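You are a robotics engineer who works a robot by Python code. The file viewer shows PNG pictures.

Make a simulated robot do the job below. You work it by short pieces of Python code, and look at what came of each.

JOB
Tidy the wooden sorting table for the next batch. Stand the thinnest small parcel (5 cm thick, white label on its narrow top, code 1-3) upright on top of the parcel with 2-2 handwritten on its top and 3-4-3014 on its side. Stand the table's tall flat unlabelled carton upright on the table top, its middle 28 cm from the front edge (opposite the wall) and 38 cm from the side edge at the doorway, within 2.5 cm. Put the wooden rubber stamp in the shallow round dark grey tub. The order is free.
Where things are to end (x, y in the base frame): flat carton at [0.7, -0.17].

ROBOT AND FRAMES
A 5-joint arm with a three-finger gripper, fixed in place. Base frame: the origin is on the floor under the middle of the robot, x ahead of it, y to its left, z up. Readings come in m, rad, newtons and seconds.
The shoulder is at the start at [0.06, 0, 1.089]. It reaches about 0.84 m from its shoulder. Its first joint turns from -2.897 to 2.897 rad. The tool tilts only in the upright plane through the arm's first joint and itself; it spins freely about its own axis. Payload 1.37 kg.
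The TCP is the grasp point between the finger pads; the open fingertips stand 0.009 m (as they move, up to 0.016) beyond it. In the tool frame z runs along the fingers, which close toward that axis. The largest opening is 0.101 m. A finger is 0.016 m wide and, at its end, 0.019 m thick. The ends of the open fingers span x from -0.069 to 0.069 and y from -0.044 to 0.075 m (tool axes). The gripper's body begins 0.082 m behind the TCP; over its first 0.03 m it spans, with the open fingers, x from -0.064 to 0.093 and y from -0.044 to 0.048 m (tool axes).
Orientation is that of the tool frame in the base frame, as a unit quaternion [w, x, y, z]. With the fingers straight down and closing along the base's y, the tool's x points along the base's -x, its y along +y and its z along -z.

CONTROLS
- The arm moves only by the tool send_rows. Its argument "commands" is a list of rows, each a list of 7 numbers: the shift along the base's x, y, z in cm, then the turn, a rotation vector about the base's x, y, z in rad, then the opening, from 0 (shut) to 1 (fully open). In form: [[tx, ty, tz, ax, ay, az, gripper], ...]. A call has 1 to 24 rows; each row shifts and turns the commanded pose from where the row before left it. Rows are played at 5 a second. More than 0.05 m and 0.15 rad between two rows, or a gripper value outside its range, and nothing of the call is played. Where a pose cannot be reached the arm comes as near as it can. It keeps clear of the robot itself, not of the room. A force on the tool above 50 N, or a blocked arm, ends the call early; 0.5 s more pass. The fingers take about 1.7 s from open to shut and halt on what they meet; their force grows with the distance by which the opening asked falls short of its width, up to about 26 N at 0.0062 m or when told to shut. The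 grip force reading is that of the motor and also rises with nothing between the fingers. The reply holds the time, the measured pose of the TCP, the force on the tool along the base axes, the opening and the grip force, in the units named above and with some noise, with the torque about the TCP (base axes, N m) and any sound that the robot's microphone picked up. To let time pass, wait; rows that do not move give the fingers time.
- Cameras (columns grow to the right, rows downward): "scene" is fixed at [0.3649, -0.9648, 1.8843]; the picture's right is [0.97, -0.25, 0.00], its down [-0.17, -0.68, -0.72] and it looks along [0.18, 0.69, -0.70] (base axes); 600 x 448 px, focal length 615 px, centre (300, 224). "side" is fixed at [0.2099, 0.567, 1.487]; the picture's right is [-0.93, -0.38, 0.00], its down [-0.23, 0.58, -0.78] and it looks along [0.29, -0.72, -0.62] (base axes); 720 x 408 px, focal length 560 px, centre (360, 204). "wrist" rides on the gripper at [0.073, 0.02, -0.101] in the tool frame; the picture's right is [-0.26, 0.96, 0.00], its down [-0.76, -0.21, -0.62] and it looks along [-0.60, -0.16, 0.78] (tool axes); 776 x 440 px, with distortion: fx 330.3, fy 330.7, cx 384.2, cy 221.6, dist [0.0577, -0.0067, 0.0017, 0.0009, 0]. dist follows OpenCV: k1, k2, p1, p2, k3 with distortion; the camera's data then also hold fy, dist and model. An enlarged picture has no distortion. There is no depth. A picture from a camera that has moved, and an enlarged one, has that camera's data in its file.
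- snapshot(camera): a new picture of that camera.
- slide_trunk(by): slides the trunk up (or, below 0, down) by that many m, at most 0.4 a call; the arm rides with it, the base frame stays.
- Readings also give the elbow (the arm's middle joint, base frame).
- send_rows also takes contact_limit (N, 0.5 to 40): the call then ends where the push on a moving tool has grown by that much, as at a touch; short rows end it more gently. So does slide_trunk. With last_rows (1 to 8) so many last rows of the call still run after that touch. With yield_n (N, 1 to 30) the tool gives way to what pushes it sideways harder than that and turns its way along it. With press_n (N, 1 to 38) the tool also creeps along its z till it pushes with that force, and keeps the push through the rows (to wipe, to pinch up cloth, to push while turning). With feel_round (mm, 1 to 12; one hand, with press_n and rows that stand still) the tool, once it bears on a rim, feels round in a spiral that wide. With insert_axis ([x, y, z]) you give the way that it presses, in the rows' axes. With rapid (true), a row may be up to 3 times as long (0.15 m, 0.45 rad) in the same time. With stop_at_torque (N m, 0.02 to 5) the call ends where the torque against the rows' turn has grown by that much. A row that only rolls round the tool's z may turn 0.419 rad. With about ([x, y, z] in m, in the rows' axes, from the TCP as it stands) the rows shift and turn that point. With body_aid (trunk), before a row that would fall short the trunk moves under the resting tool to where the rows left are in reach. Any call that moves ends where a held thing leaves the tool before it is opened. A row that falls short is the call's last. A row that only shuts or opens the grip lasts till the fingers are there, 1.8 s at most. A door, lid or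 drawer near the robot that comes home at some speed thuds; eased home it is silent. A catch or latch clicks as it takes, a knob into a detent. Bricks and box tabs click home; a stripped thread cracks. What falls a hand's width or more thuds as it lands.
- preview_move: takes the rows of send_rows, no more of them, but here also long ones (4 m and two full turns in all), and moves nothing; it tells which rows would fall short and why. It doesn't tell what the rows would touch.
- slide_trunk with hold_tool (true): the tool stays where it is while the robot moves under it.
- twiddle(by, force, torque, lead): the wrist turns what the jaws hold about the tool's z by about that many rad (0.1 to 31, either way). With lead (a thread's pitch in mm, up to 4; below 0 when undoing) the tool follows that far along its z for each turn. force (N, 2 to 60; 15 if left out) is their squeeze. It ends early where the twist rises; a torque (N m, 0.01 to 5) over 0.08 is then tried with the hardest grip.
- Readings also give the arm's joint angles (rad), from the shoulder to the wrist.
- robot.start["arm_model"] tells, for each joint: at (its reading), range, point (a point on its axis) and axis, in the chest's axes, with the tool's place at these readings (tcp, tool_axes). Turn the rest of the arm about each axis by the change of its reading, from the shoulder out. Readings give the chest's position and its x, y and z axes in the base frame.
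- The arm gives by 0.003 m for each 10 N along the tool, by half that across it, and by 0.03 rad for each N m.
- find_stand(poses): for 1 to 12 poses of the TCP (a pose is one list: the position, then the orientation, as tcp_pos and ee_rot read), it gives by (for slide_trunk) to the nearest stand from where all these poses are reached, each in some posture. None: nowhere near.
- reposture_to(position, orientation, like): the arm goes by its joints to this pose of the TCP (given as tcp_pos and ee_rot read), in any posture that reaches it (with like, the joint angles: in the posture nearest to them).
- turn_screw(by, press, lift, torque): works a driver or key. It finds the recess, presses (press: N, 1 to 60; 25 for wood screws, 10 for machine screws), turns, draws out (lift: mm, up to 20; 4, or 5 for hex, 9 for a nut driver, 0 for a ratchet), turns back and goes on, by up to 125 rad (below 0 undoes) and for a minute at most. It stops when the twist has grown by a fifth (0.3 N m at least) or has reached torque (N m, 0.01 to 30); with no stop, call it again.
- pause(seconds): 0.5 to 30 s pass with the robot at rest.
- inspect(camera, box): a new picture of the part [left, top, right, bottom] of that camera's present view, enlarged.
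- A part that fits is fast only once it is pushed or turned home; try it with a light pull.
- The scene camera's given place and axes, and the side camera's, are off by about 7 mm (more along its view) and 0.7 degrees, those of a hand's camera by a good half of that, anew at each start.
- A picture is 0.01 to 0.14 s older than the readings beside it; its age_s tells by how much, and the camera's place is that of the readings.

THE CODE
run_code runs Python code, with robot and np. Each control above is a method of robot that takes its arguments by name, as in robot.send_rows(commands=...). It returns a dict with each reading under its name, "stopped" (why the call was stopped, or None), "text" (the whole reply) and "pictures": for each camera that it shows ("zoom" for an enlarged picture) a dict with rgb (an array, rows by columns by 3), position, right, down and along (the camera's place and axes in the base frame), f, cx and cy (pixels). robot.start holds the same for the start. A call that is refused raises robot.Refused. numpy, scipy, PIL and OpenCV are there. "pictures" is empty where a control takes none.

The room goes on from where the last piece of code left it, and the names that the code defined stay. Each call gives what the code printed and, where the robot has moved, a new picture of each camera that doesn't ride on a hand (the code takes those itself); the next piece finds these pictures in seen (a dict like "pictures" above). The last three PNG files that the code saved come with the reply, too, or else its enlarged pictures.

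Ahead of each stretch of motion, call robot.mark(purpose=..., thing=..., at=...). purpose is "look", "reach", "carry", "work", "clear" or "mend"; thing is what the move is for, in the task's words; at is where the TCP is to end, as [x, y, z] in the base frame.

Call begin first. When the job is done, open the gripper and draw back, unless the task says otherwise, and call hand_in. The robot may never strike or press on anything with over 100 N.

Request:
begin()

```text
The code runs in /workdir/runs/start0.
clock: 0.0
tcp_pos: [0.3217, -0.3289, 1.1195]
ee_rot: [0.0, 0.0, 1.0, 0.0]
wrist_force: [0.0, -0.1, 0.7]
moment: [0.03, -0.01, -0.01]
width: 0.0985
grip_force: 0.0
joint angles: [0.899, 0.375, 0.0, 1.461, 0.0, 1.306, -0.897]
elbow: [0.1533, -0.1229, 1.3904]
trunk travel left (down, up): [-0.488, 0.102]
chest position: [-0.0013, -0.0002, 1.0895]
chest axes: [[1.0, -0.0002, 0.0005], [0.0002, 1.0, 0.0001], [-0.0005, -0.0001, 1.0]]
at 0 s; pictures: scene, side
```

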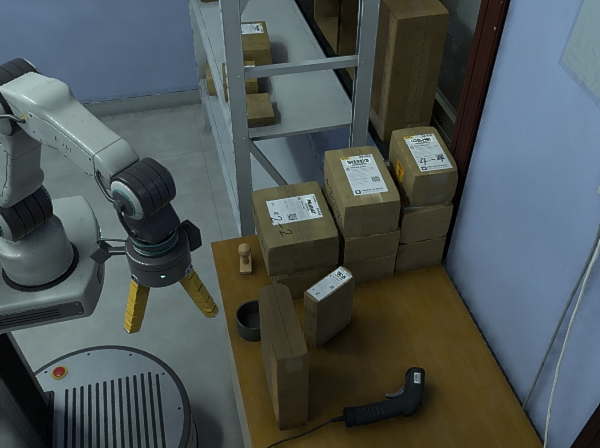

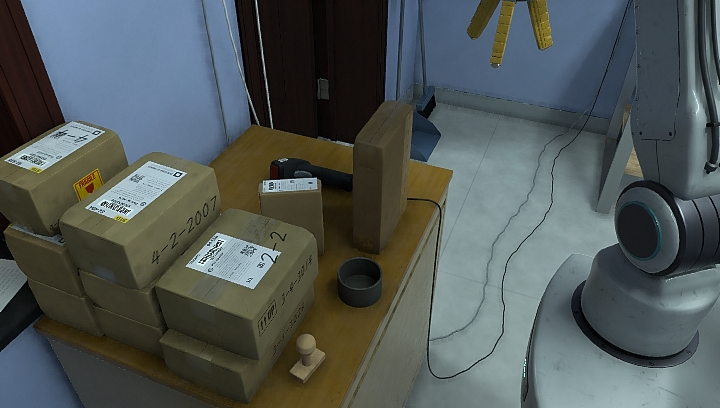

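```python
import json, cv2
from PIL import Image
print(robot.start.keys())
print(robot.start['arm_model'])
for k,v in robot.start['pictures'].items():
    print(k,{a:b for a,b in v.items() if a!='rgb'})
def save(p,name,s=1):
    im=Image.fromarray(np.asarray(p['rgb']).astype(np.uint8))
    if s!=1: im=im.resize((im.width*s,im.height*s),Image.LANCZOS)
    im.save(name)
r=robot.inspect(camera='scene',box=[200,170,420,448]); p=r['pictures']['zoom']; print(p['rgb'].shape,{a:b for a,b in p.items() if a!='rgb'}); save(p,'a.png')
r=robot.inspect(camera='side',box=[220,90,470,408]); p=r['pictures']['zoom']; print(p['rgb'].shape,{a:b for a,b in p.items() if a!='rgb'}); save(p,'b.png')
r=robot.snapshot(camera='wrist'); p=r['pictures']['wrist']; print(p['rgb'].shape,{a:b for a,b in p.items() if a!='rgb'}); save(p,'c.png')
W0=p
```

```text
dict_keys(['stopped', 'text', 'clock', 'tcp_pos', 'ee_rot', 'wrist_force', 'moment', 'width', 'grip_force', 'joint angles', 'elbow', 'trunk travel left (down, up)', 'chest position', 'chest axes', 'pictures', 'arm_model'])
{'at': [0.89815, 0.37472, 0.0, 1.46119, 0.0, 1.30586, -0.89797], 'range': [[-2.86234, 2.86234], [-1.46608, 2.05949], [0.0, 0.0], [0.03491, 2.56563], [0.0, 0.0], [-2.00713, 2.00713], [-3.00197, 3.00197]], 'point': [[0.0604, 0.0001, -0.1563], [0.0605, 0.0001, 0.0001], [0.0836, -0.0289, 0.0943], [0.158, -0.122, 0.3015], [0.2143, -0.1928, 0.3132], [0.322, -0.3279, 0.2663], [0.3219, -0.3279, 0.1963]], 'axis': [[-0.0005, -0.0001, -1.0], [0.7822, 0.6231, -0.0004], [0.0, 0.0, 0.0], [0.7822, 0.6231, -0.0004], [0.0, 0.0, 0.0], [0.7822, 0.6231, -0.0004], [-0.0005, -0.0001, -1.0]], 'slides': [False, False, False, False, False, False, False], 'tcp': [0.3218, -0.3279, 0.0314], 'tool_axes': [[-1.0, 0.0002, 0.0005], [0.0002, 1.0, -0.0001], [-0.0005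, -0.0001, -1.0]]}
scene {'position': array([ 0.3649, -0.9648,  1.8843]), 'right': array([ 0.9683, -0.2499,  0.    ]), 'down': array([-0.1744, -0.6759, -0.7161]), 'along': array([ 0.1789,  0.6933, -0.698 ]), 'f': 615.4, 'cx': 300.0, 'cy': 224.0, 'age_s': 0.036}
wrist {'position': array([ 0.2483, -0.3085,  1.2231]), 'right': array([2.639e-01, 9.646e-01, 7.000e-04]), 'down': array([ 0.7552, -0.207 ,  0.622 ]), 'along': array([ 0.6001, -0.1636, -0.783 ]), 'f': 330.3, 'cx': 384.2, 'cy': 221.6, 'fy': 330.7, 'dist': array([ 0.0577, -0.0067,  0.0017,  0.0009,  0.    ]), 'model': 'radial', 'age_s': 0.044}
side {'position': array([0.2099, 0.567 , 1.487 ]), 'right': array([-0.9267, -0.3758,  0.    ]), 'down': array([-0.2348,  0.579 , -0.7808]), 'along': array([ 0.2934, -0.7235, -0.6248]), 'f': 560.5, 'cx': 360.0, 'cy': 204.0, 'age_s': 0.05}
(448, 600, 3) {'position': array([ 0.3649, -0.9648,  1.8843]), 'right': array([ 0.9683, -0.2499,  0.    ]), 'down': array([-0.1744, -0.6759, -0.7161]), 'along': array([ 0.1789,  0.6933, -0.698 ]), 'f': 991.8, 'cx': 283.9, 'cy': 87.0, 'age_s': 0.036}
(408, 720, 3) {'position': array([0.2099, 0.567 , 1.487 ]), 'right': array([-0.9267, -0.3758,  0.    ]), 'down': array([-0.2348,  0.579 , -0.7808]), 'along': array([ 0.2934, -0.7235, -0.6248]), 'f': 719.1, 'cx': 379.2, 'cy': 146.3, 'age_s': 0.05}
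(440, 776, 3) {'position': array([ 0.2483, -0.3085,  1.2231]), 'right': array([2.639e-01, 9.646e-01, 7.000e-04]), 'down': array([ 0.7552, -0.207 ,  0.622 ]), 'along': array([ 0.6001, -0.1636, -0.783 ]), 'f': 330.3, 'cx': 384.2, 'cy': 221.6, 'fy': 330.7, 'dist': array([ 0.0577, -0.0067,  0.0017,  0.0009,  0.    ]), 'model': 'radial', 'age_s': 0.044}
at 0 s; pictures: a.png, b.png, c.png
```

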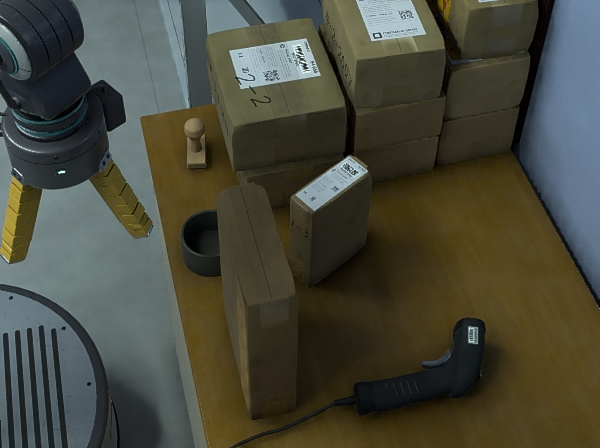

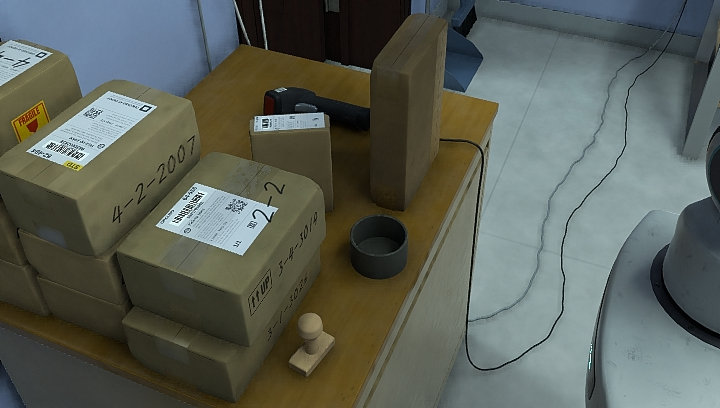

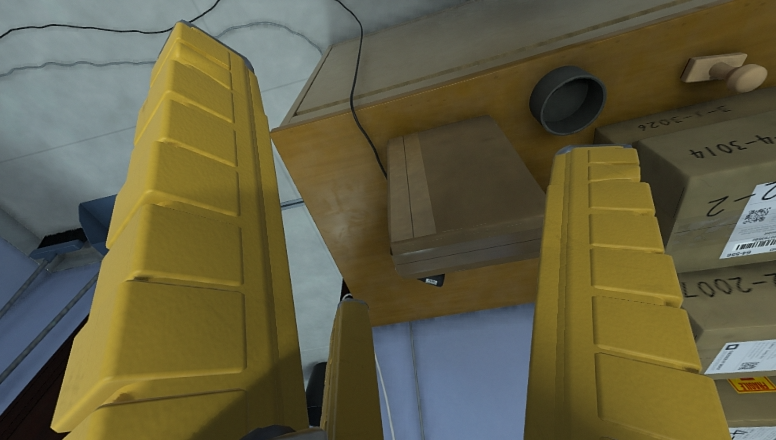

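```python
CAM={k:robot.start['pictures'][k] for k in ('scene','side')}
Z={}
def zoom(cam,box,name,s=2):
    p=robot.inspect(camera=cam,box=box)['pictures']['zoom']; Z[name]=p; save(p,name+'.png',s)
    print(name,p['rgb'].shape,p['f'],p['cx'],p['cy']); return p
zoom('scene',[220,255,380,375],'s1')
zoom('scene',[220,328,380,448],'s2')
zoom('side',[240,90,540,260],'d1')
```

```text
s1 (448, 600, 3) 2297.6 300.0 -115.7
s2 (448, 600, 3) 2297.6 300.0 -388.3
d1 (408, 720, 3) 1345.2 288.0 273.6
at 0 s; pictures: s1.png, s2.png, d1.png
```

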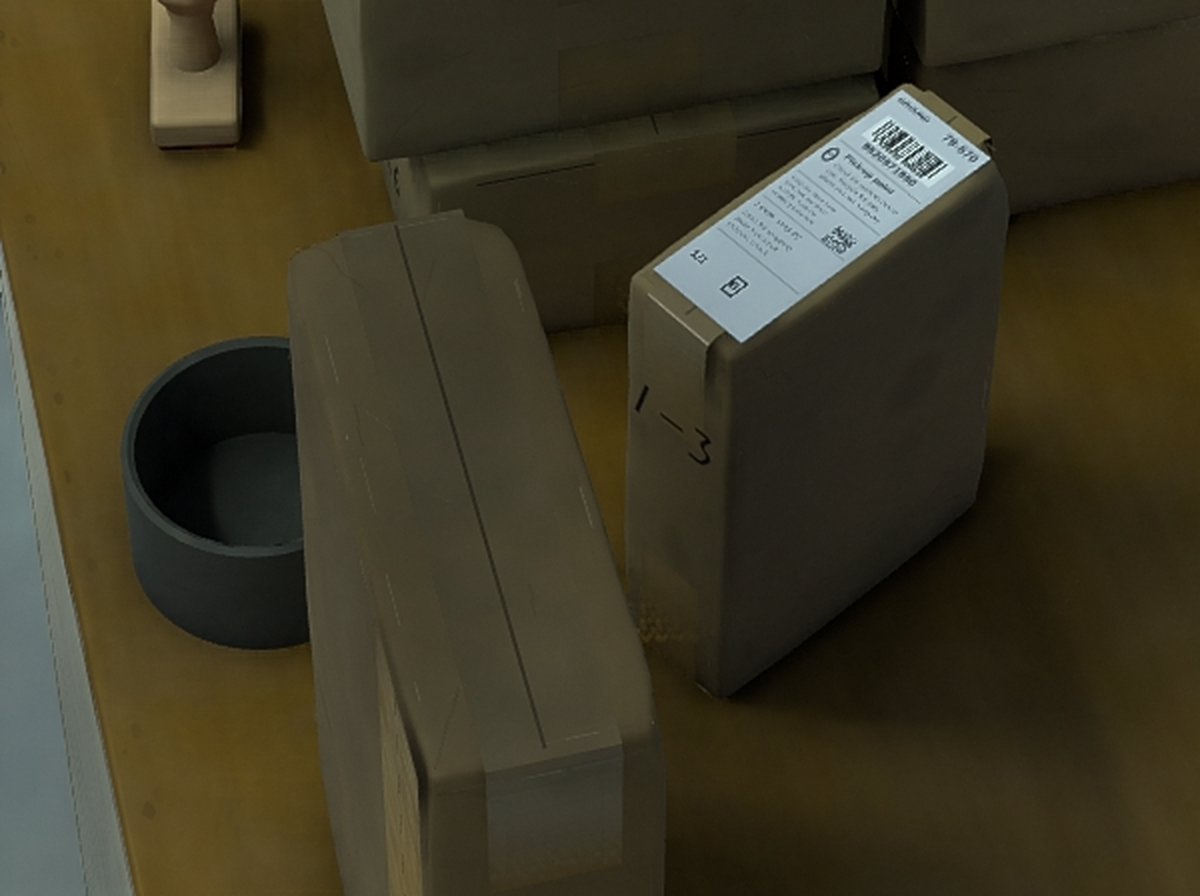

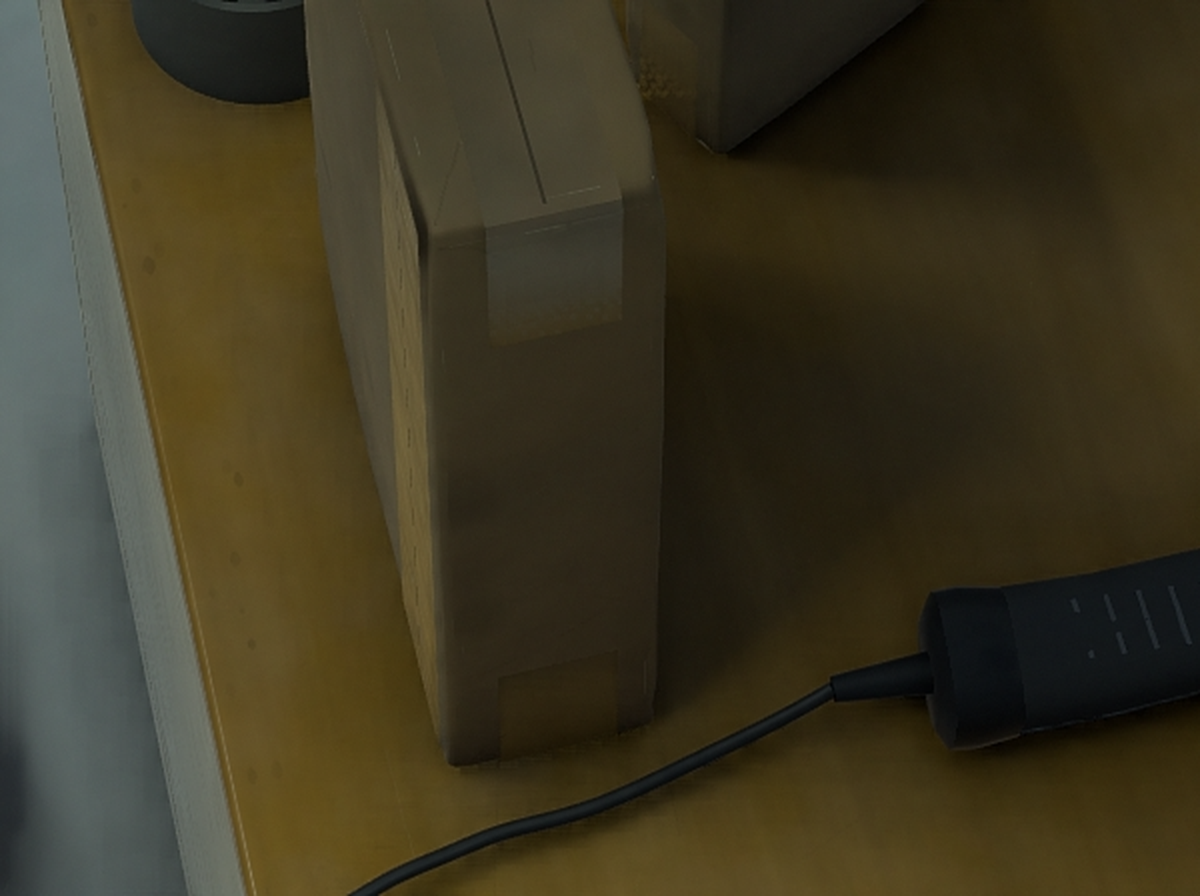

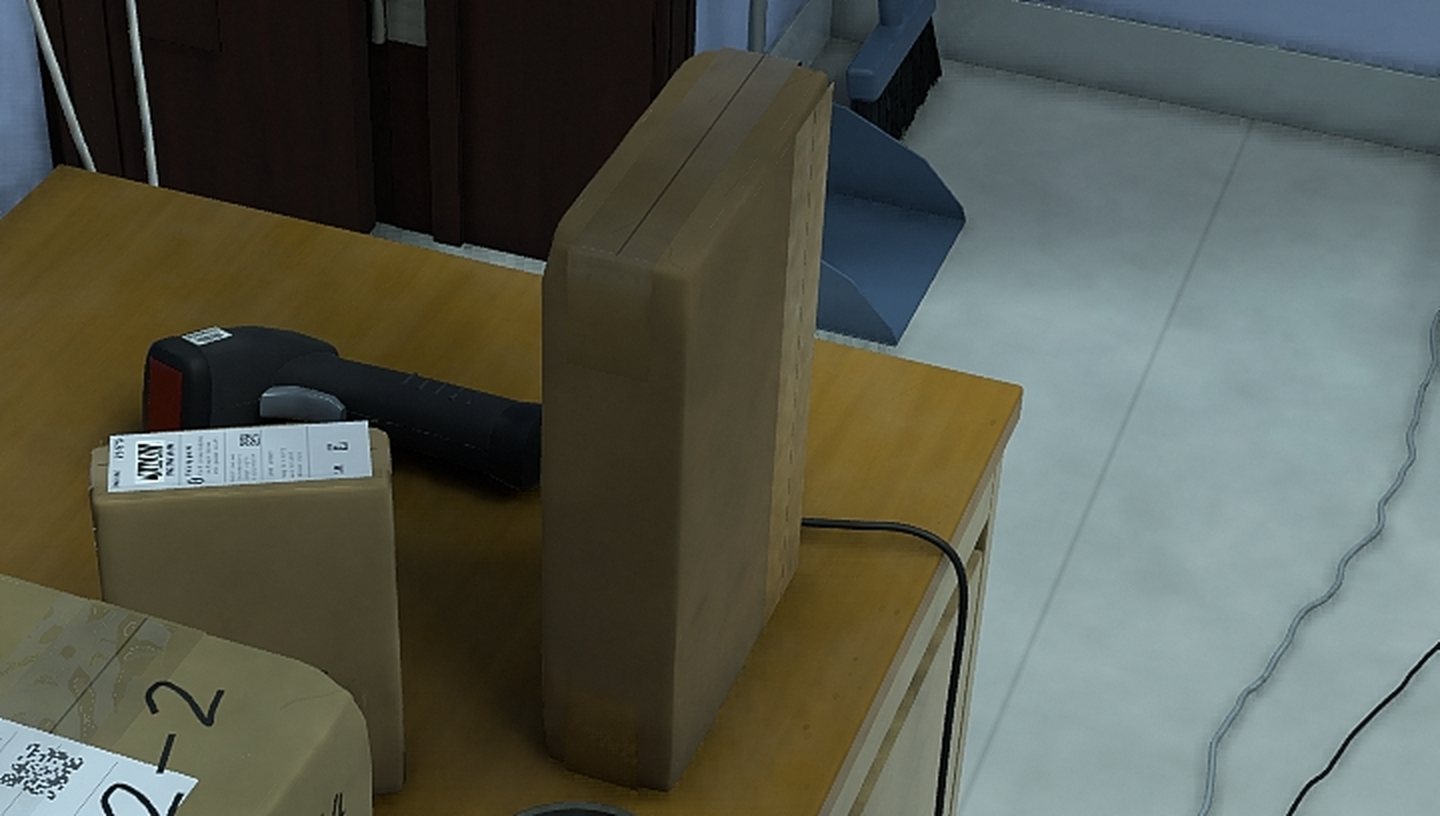

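```python
zoom('scene',[200,170,360,290],'s3')
zoom('side',[140,200,400,347],'d2')
zoom('side',[200,270,444,408],'d3')
```

```text
s3 (448, 600, 3) 2297.6 374.7 201.6
d2 (408, 720, 3) 1552.1 609.2 11.5
d3 (408, 720, 3) 1653.9 472.1 -194.0
at 0 s; pictures: s3.png, d2.png, d3.png
```

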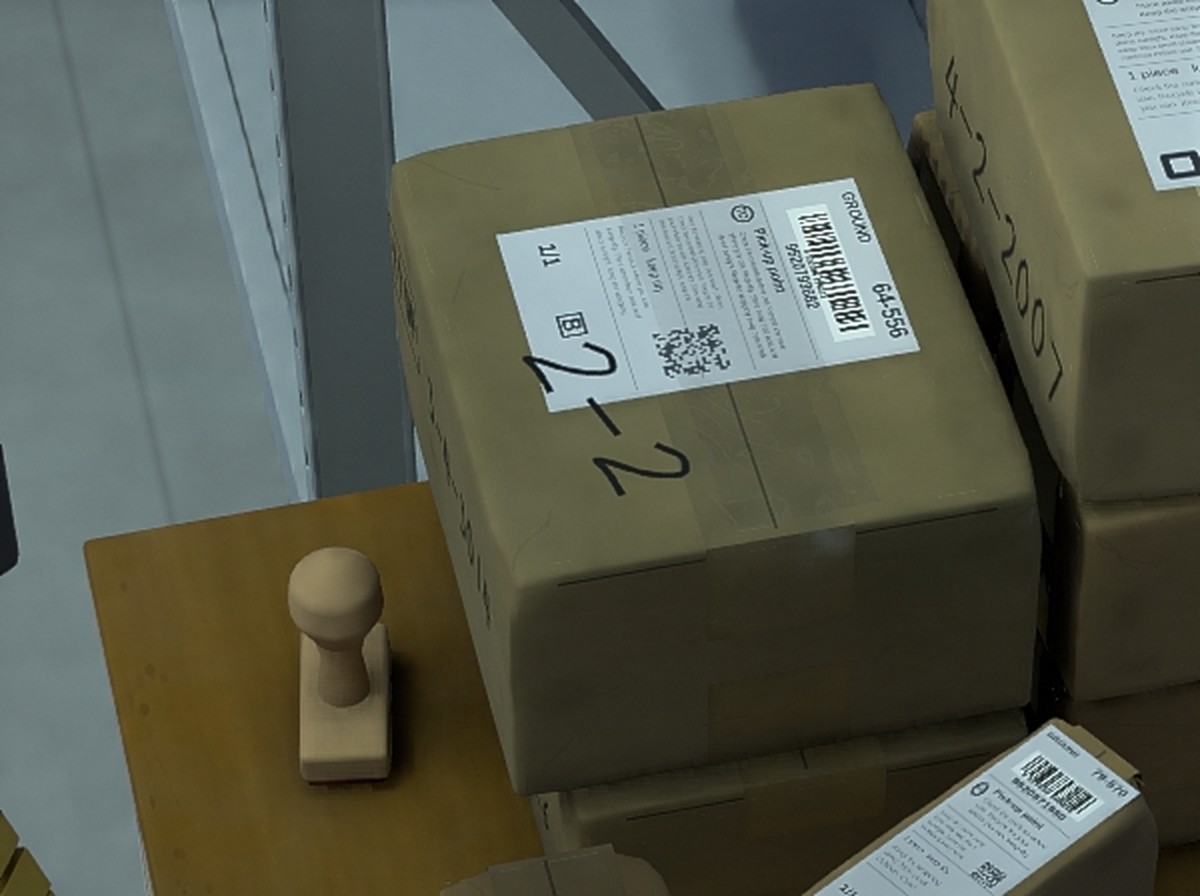

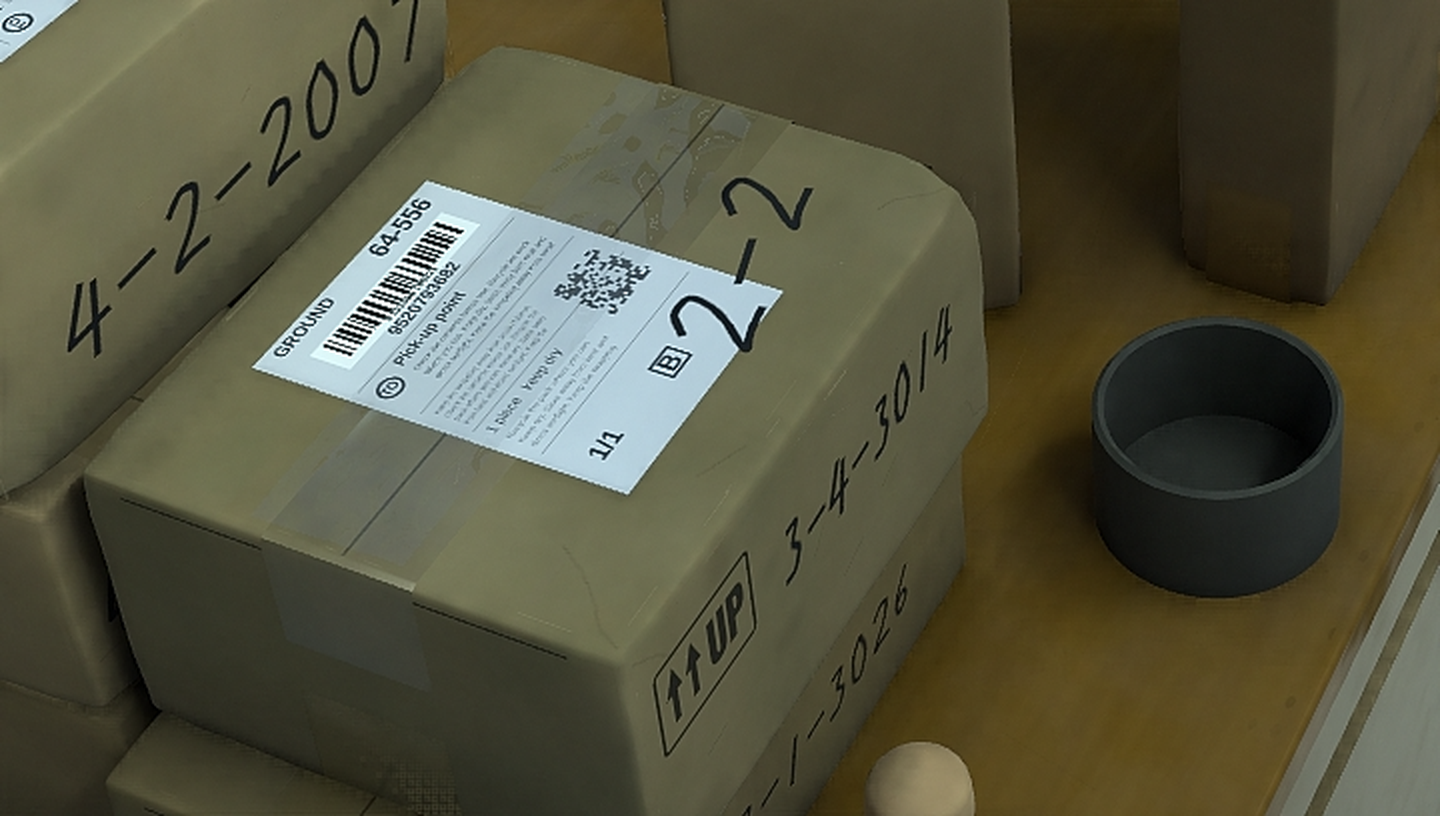

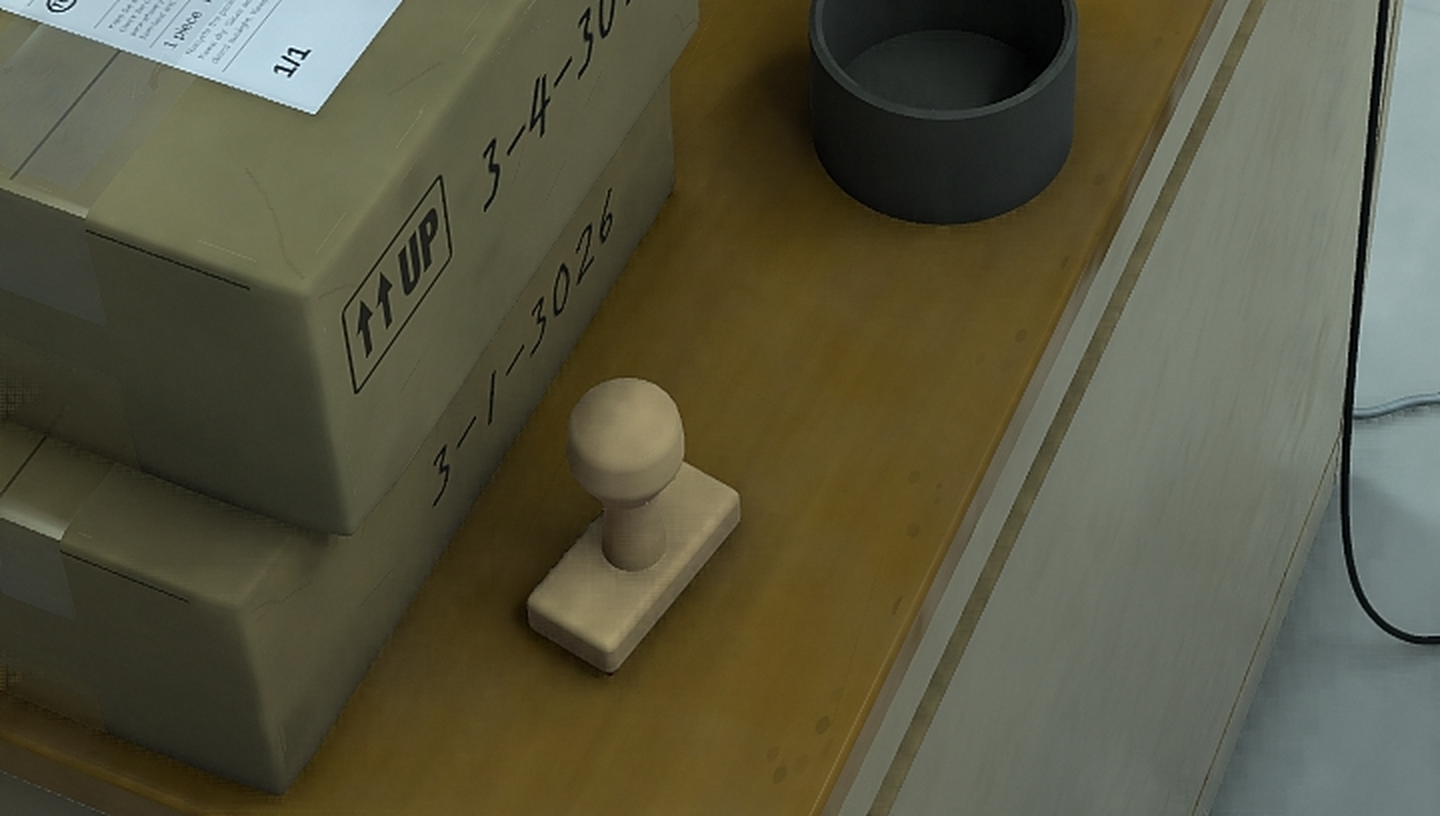

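```python
zoom('wrist',[500,20,776,176],'w1')
zoom('wrist',[250,90,620,300],'w2')
zoom('wrist',[560,160,776,400],'w3')
```

```text
w1 (443, 776, 3) 953.4 -306.2 568.0
w2 (443, 776, 3) 702.2 285.6 277.0
w3 (443, 776, 3) 627.1 52.8 115.1
at 0 s; pictures: w1.png, w2.png, w3.png
```

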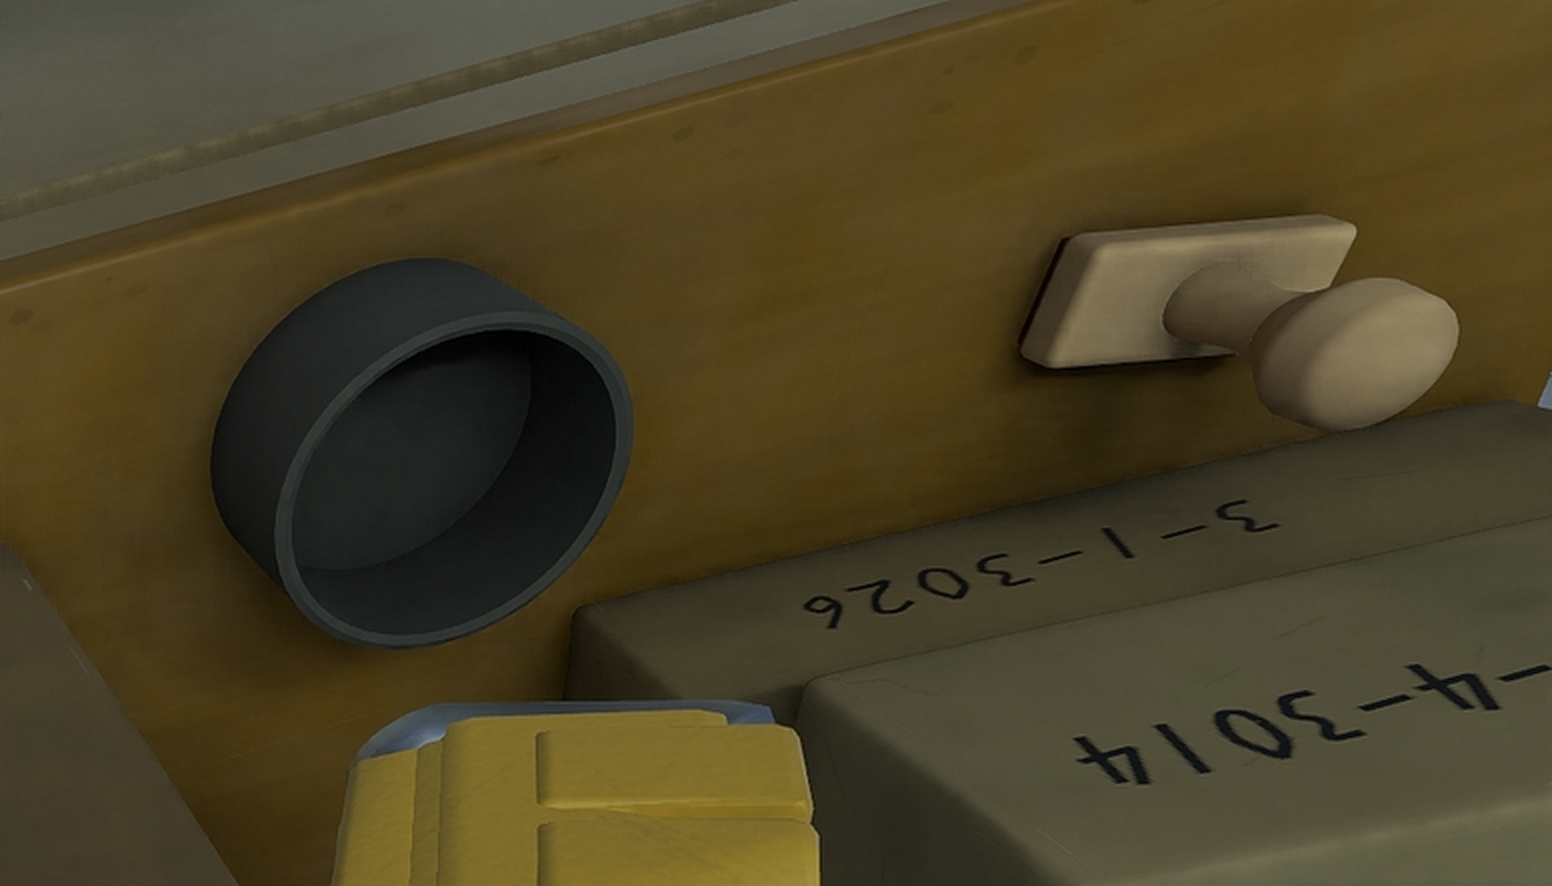

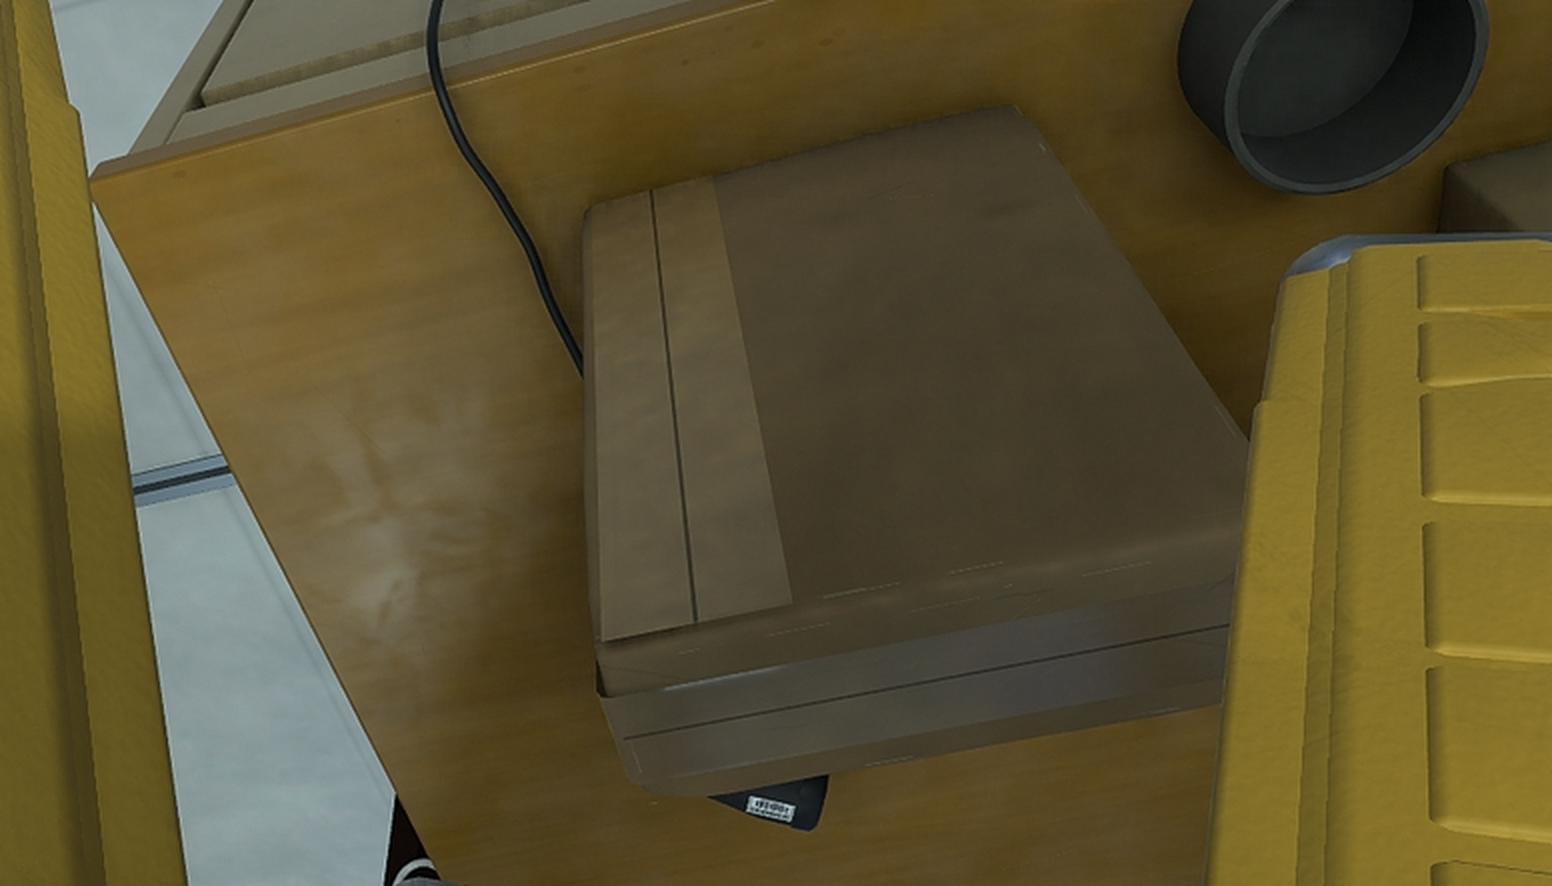

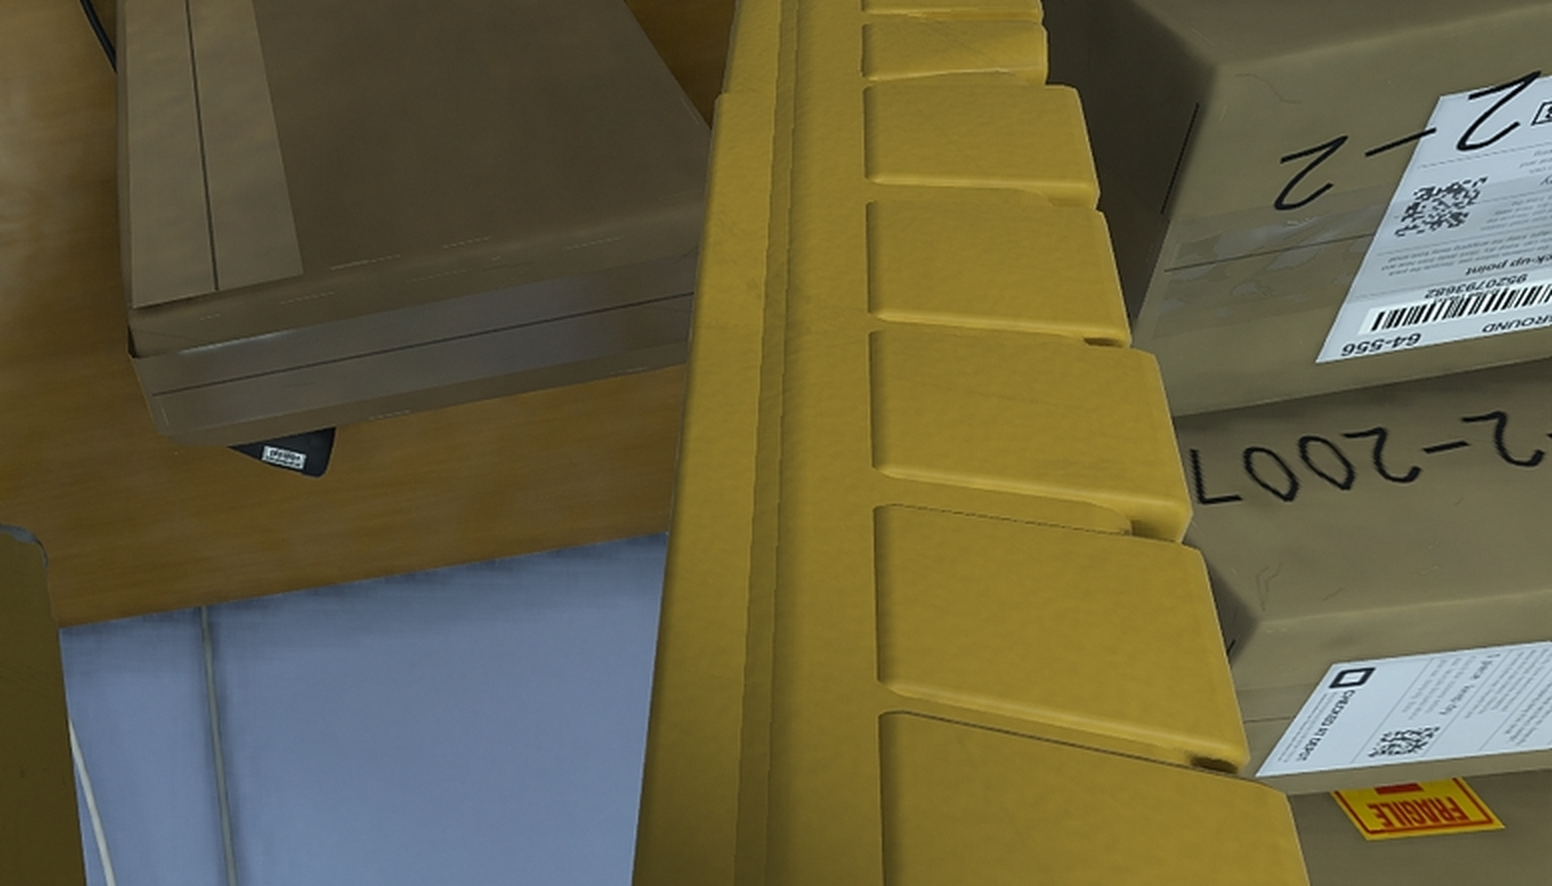

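```python
zoom('scene',[80,220,240,340],'s4')
zoom('side',[440,0,580,80],'d4')
zoom('scene',[310,110,470,230],'s5')
```

```text
s4 (448, 600, 3) 2297.6 822.7 14.9
d4 (408, 720, 3) 2858.5 -405.0 1040.4
s5 (448, 600, 3) 2297.6 -36.0 425.6
at 0 s; pictures: s4.png, d4.png, s5.png
```

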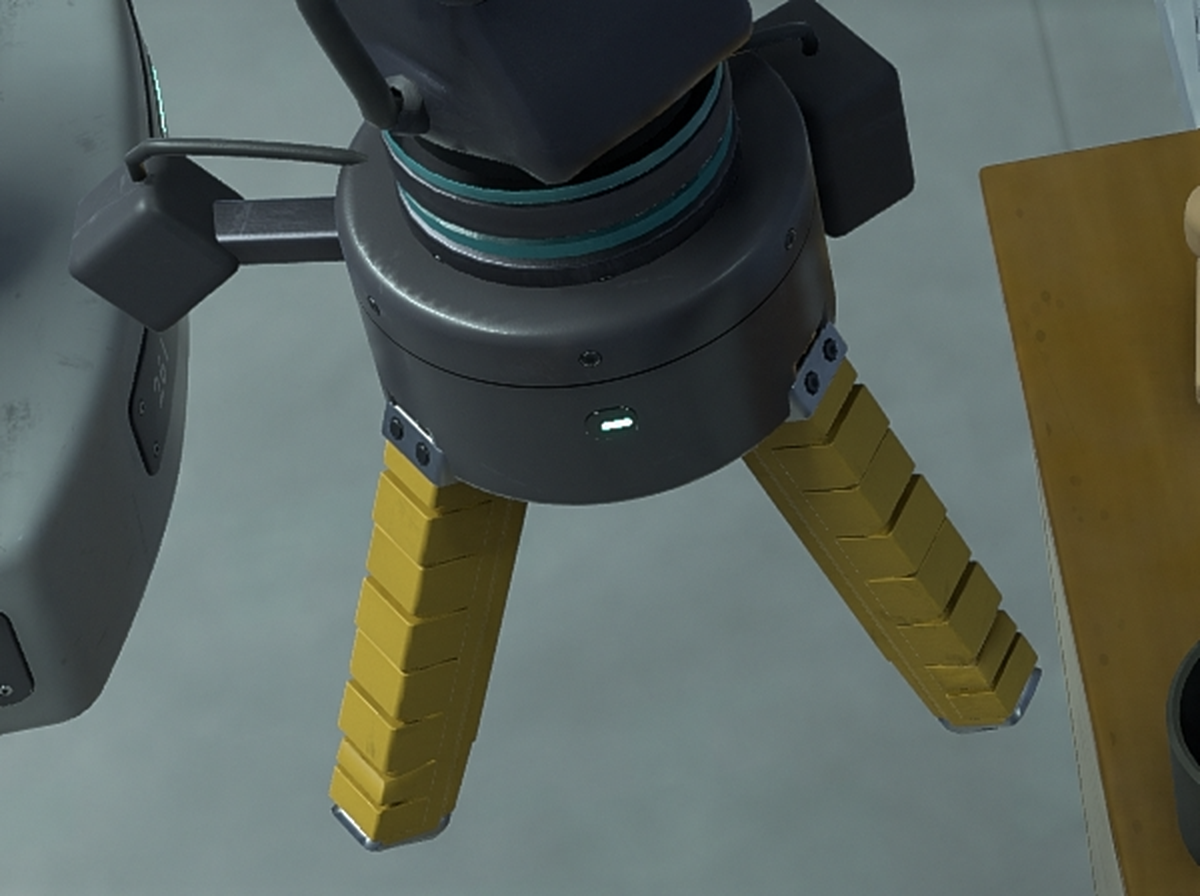

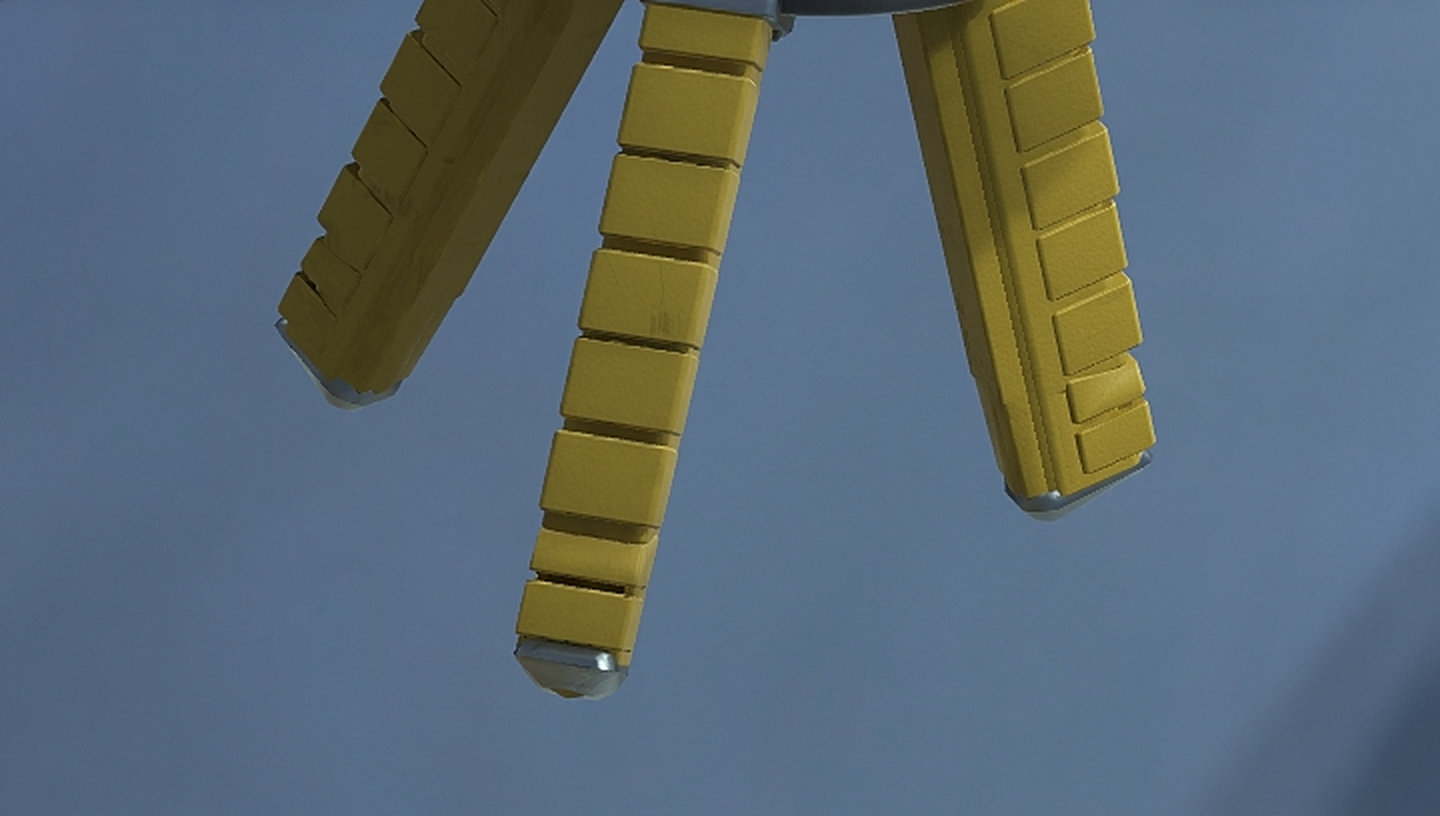

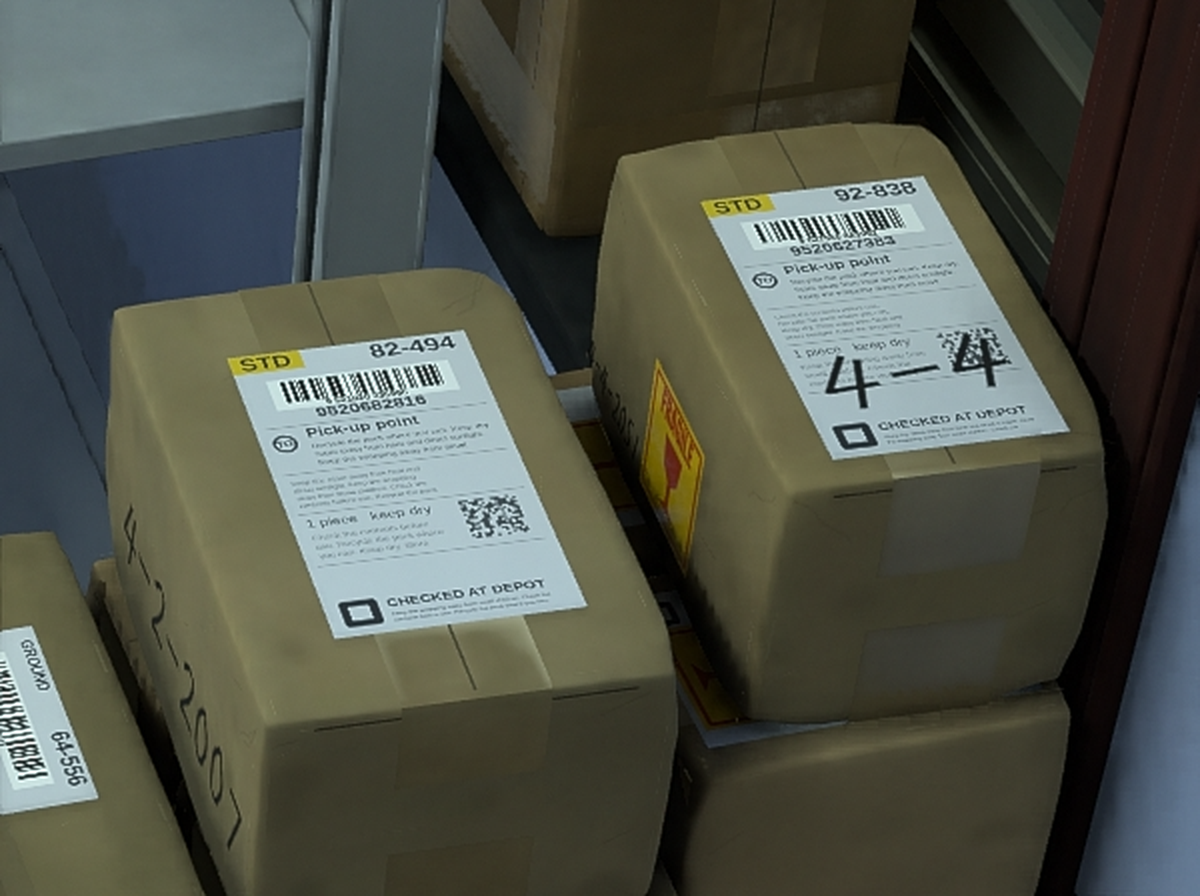

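```python
from scipy.optimize import least_squares
from scipy.spatial.transform import Rotation as Rot
def camof(n): return {'s':'scene','d':'side','w':'wrist'}[n[0]]
def Rq(q): return Rot.from_quat([q[1],q[2],q[3],q[0]]).as_matrix()
TOOLR={n:Rq(robot.start['ee_rot']) for n in ('w1','w2','w3')}
COR={c:np.zeros(6) for c in ('scene','side','wrist')}
def pose(n,cor=None):
    p=Z[n]; c=(cor or COR)[camof(n)]
    R=np.array([p['right'],p['down'],p['along']]).T
    u,_,vt=np.linalg.svd(R); R=u@vt
    # corrections in camera axes
    return np.array(p['position'])+R@c[:3], R@Rot.from_rotvec(c[3:]).as_matrix()
def proj(n,X,cor=None):
    o,R=pose(n,cor); p=Z[n]; v=(np.asarray(X)-o)@R
    return 2*np.stack([p['f']*v[...,0]/v[...,2]+p['cx'],p['f']*v[...,1]/v[...,2]+p['cy']],-1)
def ray(n,uv,cor=None):
    o,R=pose(n,cor); p=Z[n]; d=R@np.array([(uv[0]/2-p['cx'])/p['f'],(uv[1]/2-p['cy'])/p['f'],1]); return o,d/np.linalg.norm(d)
def tri(obs,cor=None):
    A=np.zeros((3,3));b=np.zeros(3)
    for n,uv in obs.items():
        o,d=ray(n,uv,cor); M=np.eye(3)-np.outer(d,d); A+=M;b+=M@o
    return np.linalg.solve(A,b)
def onz(n,uv,z):
    o,d=ray(n,uv); return o+d*(z-o[2])/d[2]
OBS={
'tA':{'s1':(903,88),'d1':(108,492)},'tB':{'s1':(993,158),'d1':(109,435)},'tC':{'s1':(741,343),'d1':(367,421)},'tD':{'s1':(653,268),'d1':(372,476)},
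'P1':{'s3':(497,235),'d2':(629,494)},'P2':{'s3':(854,178),'d2':(251,367)},'P3':{'s3':(919,350),'d2':(428,181),'w3':(1316,363)},'P4':{'s3':(549,412),'d2':(783,291),'w3':(1440,97)},
'Pn':{'s3':(776,527),'d2':(723,104),'w3':(1164,270)},'Pf':{'s3':(637,118),'d2':(343,555)},
'Cf':{'s1':(398,226),'d1':(617,253)},'Cn':{'s1':(545,747),'d1':(765,55),'w2':(624,739)},
'scan':{'d1':(207,336),'w2':(770,808)},'Tfr':{'d1':(1022,386),'w2':(90,180)},
'ball':{'s3':(336,596),'d3':(626,440),'w1':(1355,354)},
'Q1':{'s5':(334,639),'w3':(1333,664)},'Q2':{'s5':(587,606),'w3':(1255,777)},
}
for k,o in OBS.items():
    X=tri(o); print(k,X.round(4),{n:(proj(n,X)-uv).round(1).tolist() for n,uv in o.items()})
zoom('side',[0,110,230,240],'d5')
zoom('scene',[380,250,600,448],'s6')
zoom('wrist',[0,0,776,440],'w4')
TOOLR['w4']=TOOLR['w1']
```

```text
tA [ 0.6764 -0.1117  0.8707] {'s1': [-3.1, 2.3], 'd1': [-2.8, -1.3]}
tB [ 0.6941 -0.1438  0.8704] {'s1': [-2.3, 1.7], 'd1': [-2.0, -1.0]}
tC [ 0.6053 -0.1904  0.8697] {'s1': [-0.9, 0.6], 'd1': [-0.7, -0.3]}
tD [ 0.5881 -0.1585  0.8701] {'s1': [-1.4, 0.9], 'd1': [-1.2, -0.5]}
P1 [0.5587 0.1152 0.8921] {'s3': [-3.6, 2.5], 'd2': [-5.1, -2.1]}
P2 [0.6771 0.1131 0.8919] {'s3': [-3.5, 3.0], 'd2': [-5.1, -2.4]}
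P3 [0.6752 0.0312 0.8933] {'s3': [-4.8, -3.3], 'd2': [-6.6, -5.1], 'w3': [-7.5, -4.7]}
P4 [0.5577 0.0334 0.8929] {'s3': [-2.7, -3.4], 'd2': [-4.5, -3.5], 'w3': [-6.6, -4.1]}
Pn [ 0.6131 -0.0316  0.8923] {'s3': [-3.0, -3.3], 'd2': [-4.6, -3.4], 'w3': [-5.6, -3.9]}
Pf [0.6155 0.1601 0.8917] {'s3': [-3.8, 3.0], 'd2': [-5.9, -2.6]}
Cf [ 0.5067 -0.2025  0.9634] {'s1': [-2.3, 1.3], 'd1': [-1.8, -0.7]}
Cn [ 0.5067 -0.3656  0.9635] {'s1': [2.4, -4.7], 'd1': [-2.7, -4.4], 'w2': [-3.4, -11.1]}
scan [ 0.773  -0.352   0.7666] {'d1': [-1.8, -2.9], 'w2': [0.0, -3.3]}
Tfr [ 0.4191 -0.5509  0.6993] {'d1': [0.8, 0.5], 'w2': [0.3, 1.2]}
ball [0.4943 0.0914 0.7679] {'s3': [-1.6, -4.3], 'd3': [-1.8, -0.7], 'w1': [-9.6, -1.1]}
Q1 [7.387e-01 4.000e-04 9.733e-01] {'s5': [-1.7, -6.4], 'w3': [-7.7, -2.7]}
Q2 [ 0.8171 -0.0041  0.9733] {'s5': [-1.8, -7.0], 'w3': [-7.3, -3.1]}
d5 (408, 720, 3) 1754.6 1127.0 294.8
s6 (448, 600, 3) 1392.5 -78.8 -58.8
w4 (443, 776, 3) 340.3 385.5 223.4
at 0 s; pictures: d5.png, s6.png, w4.png
```

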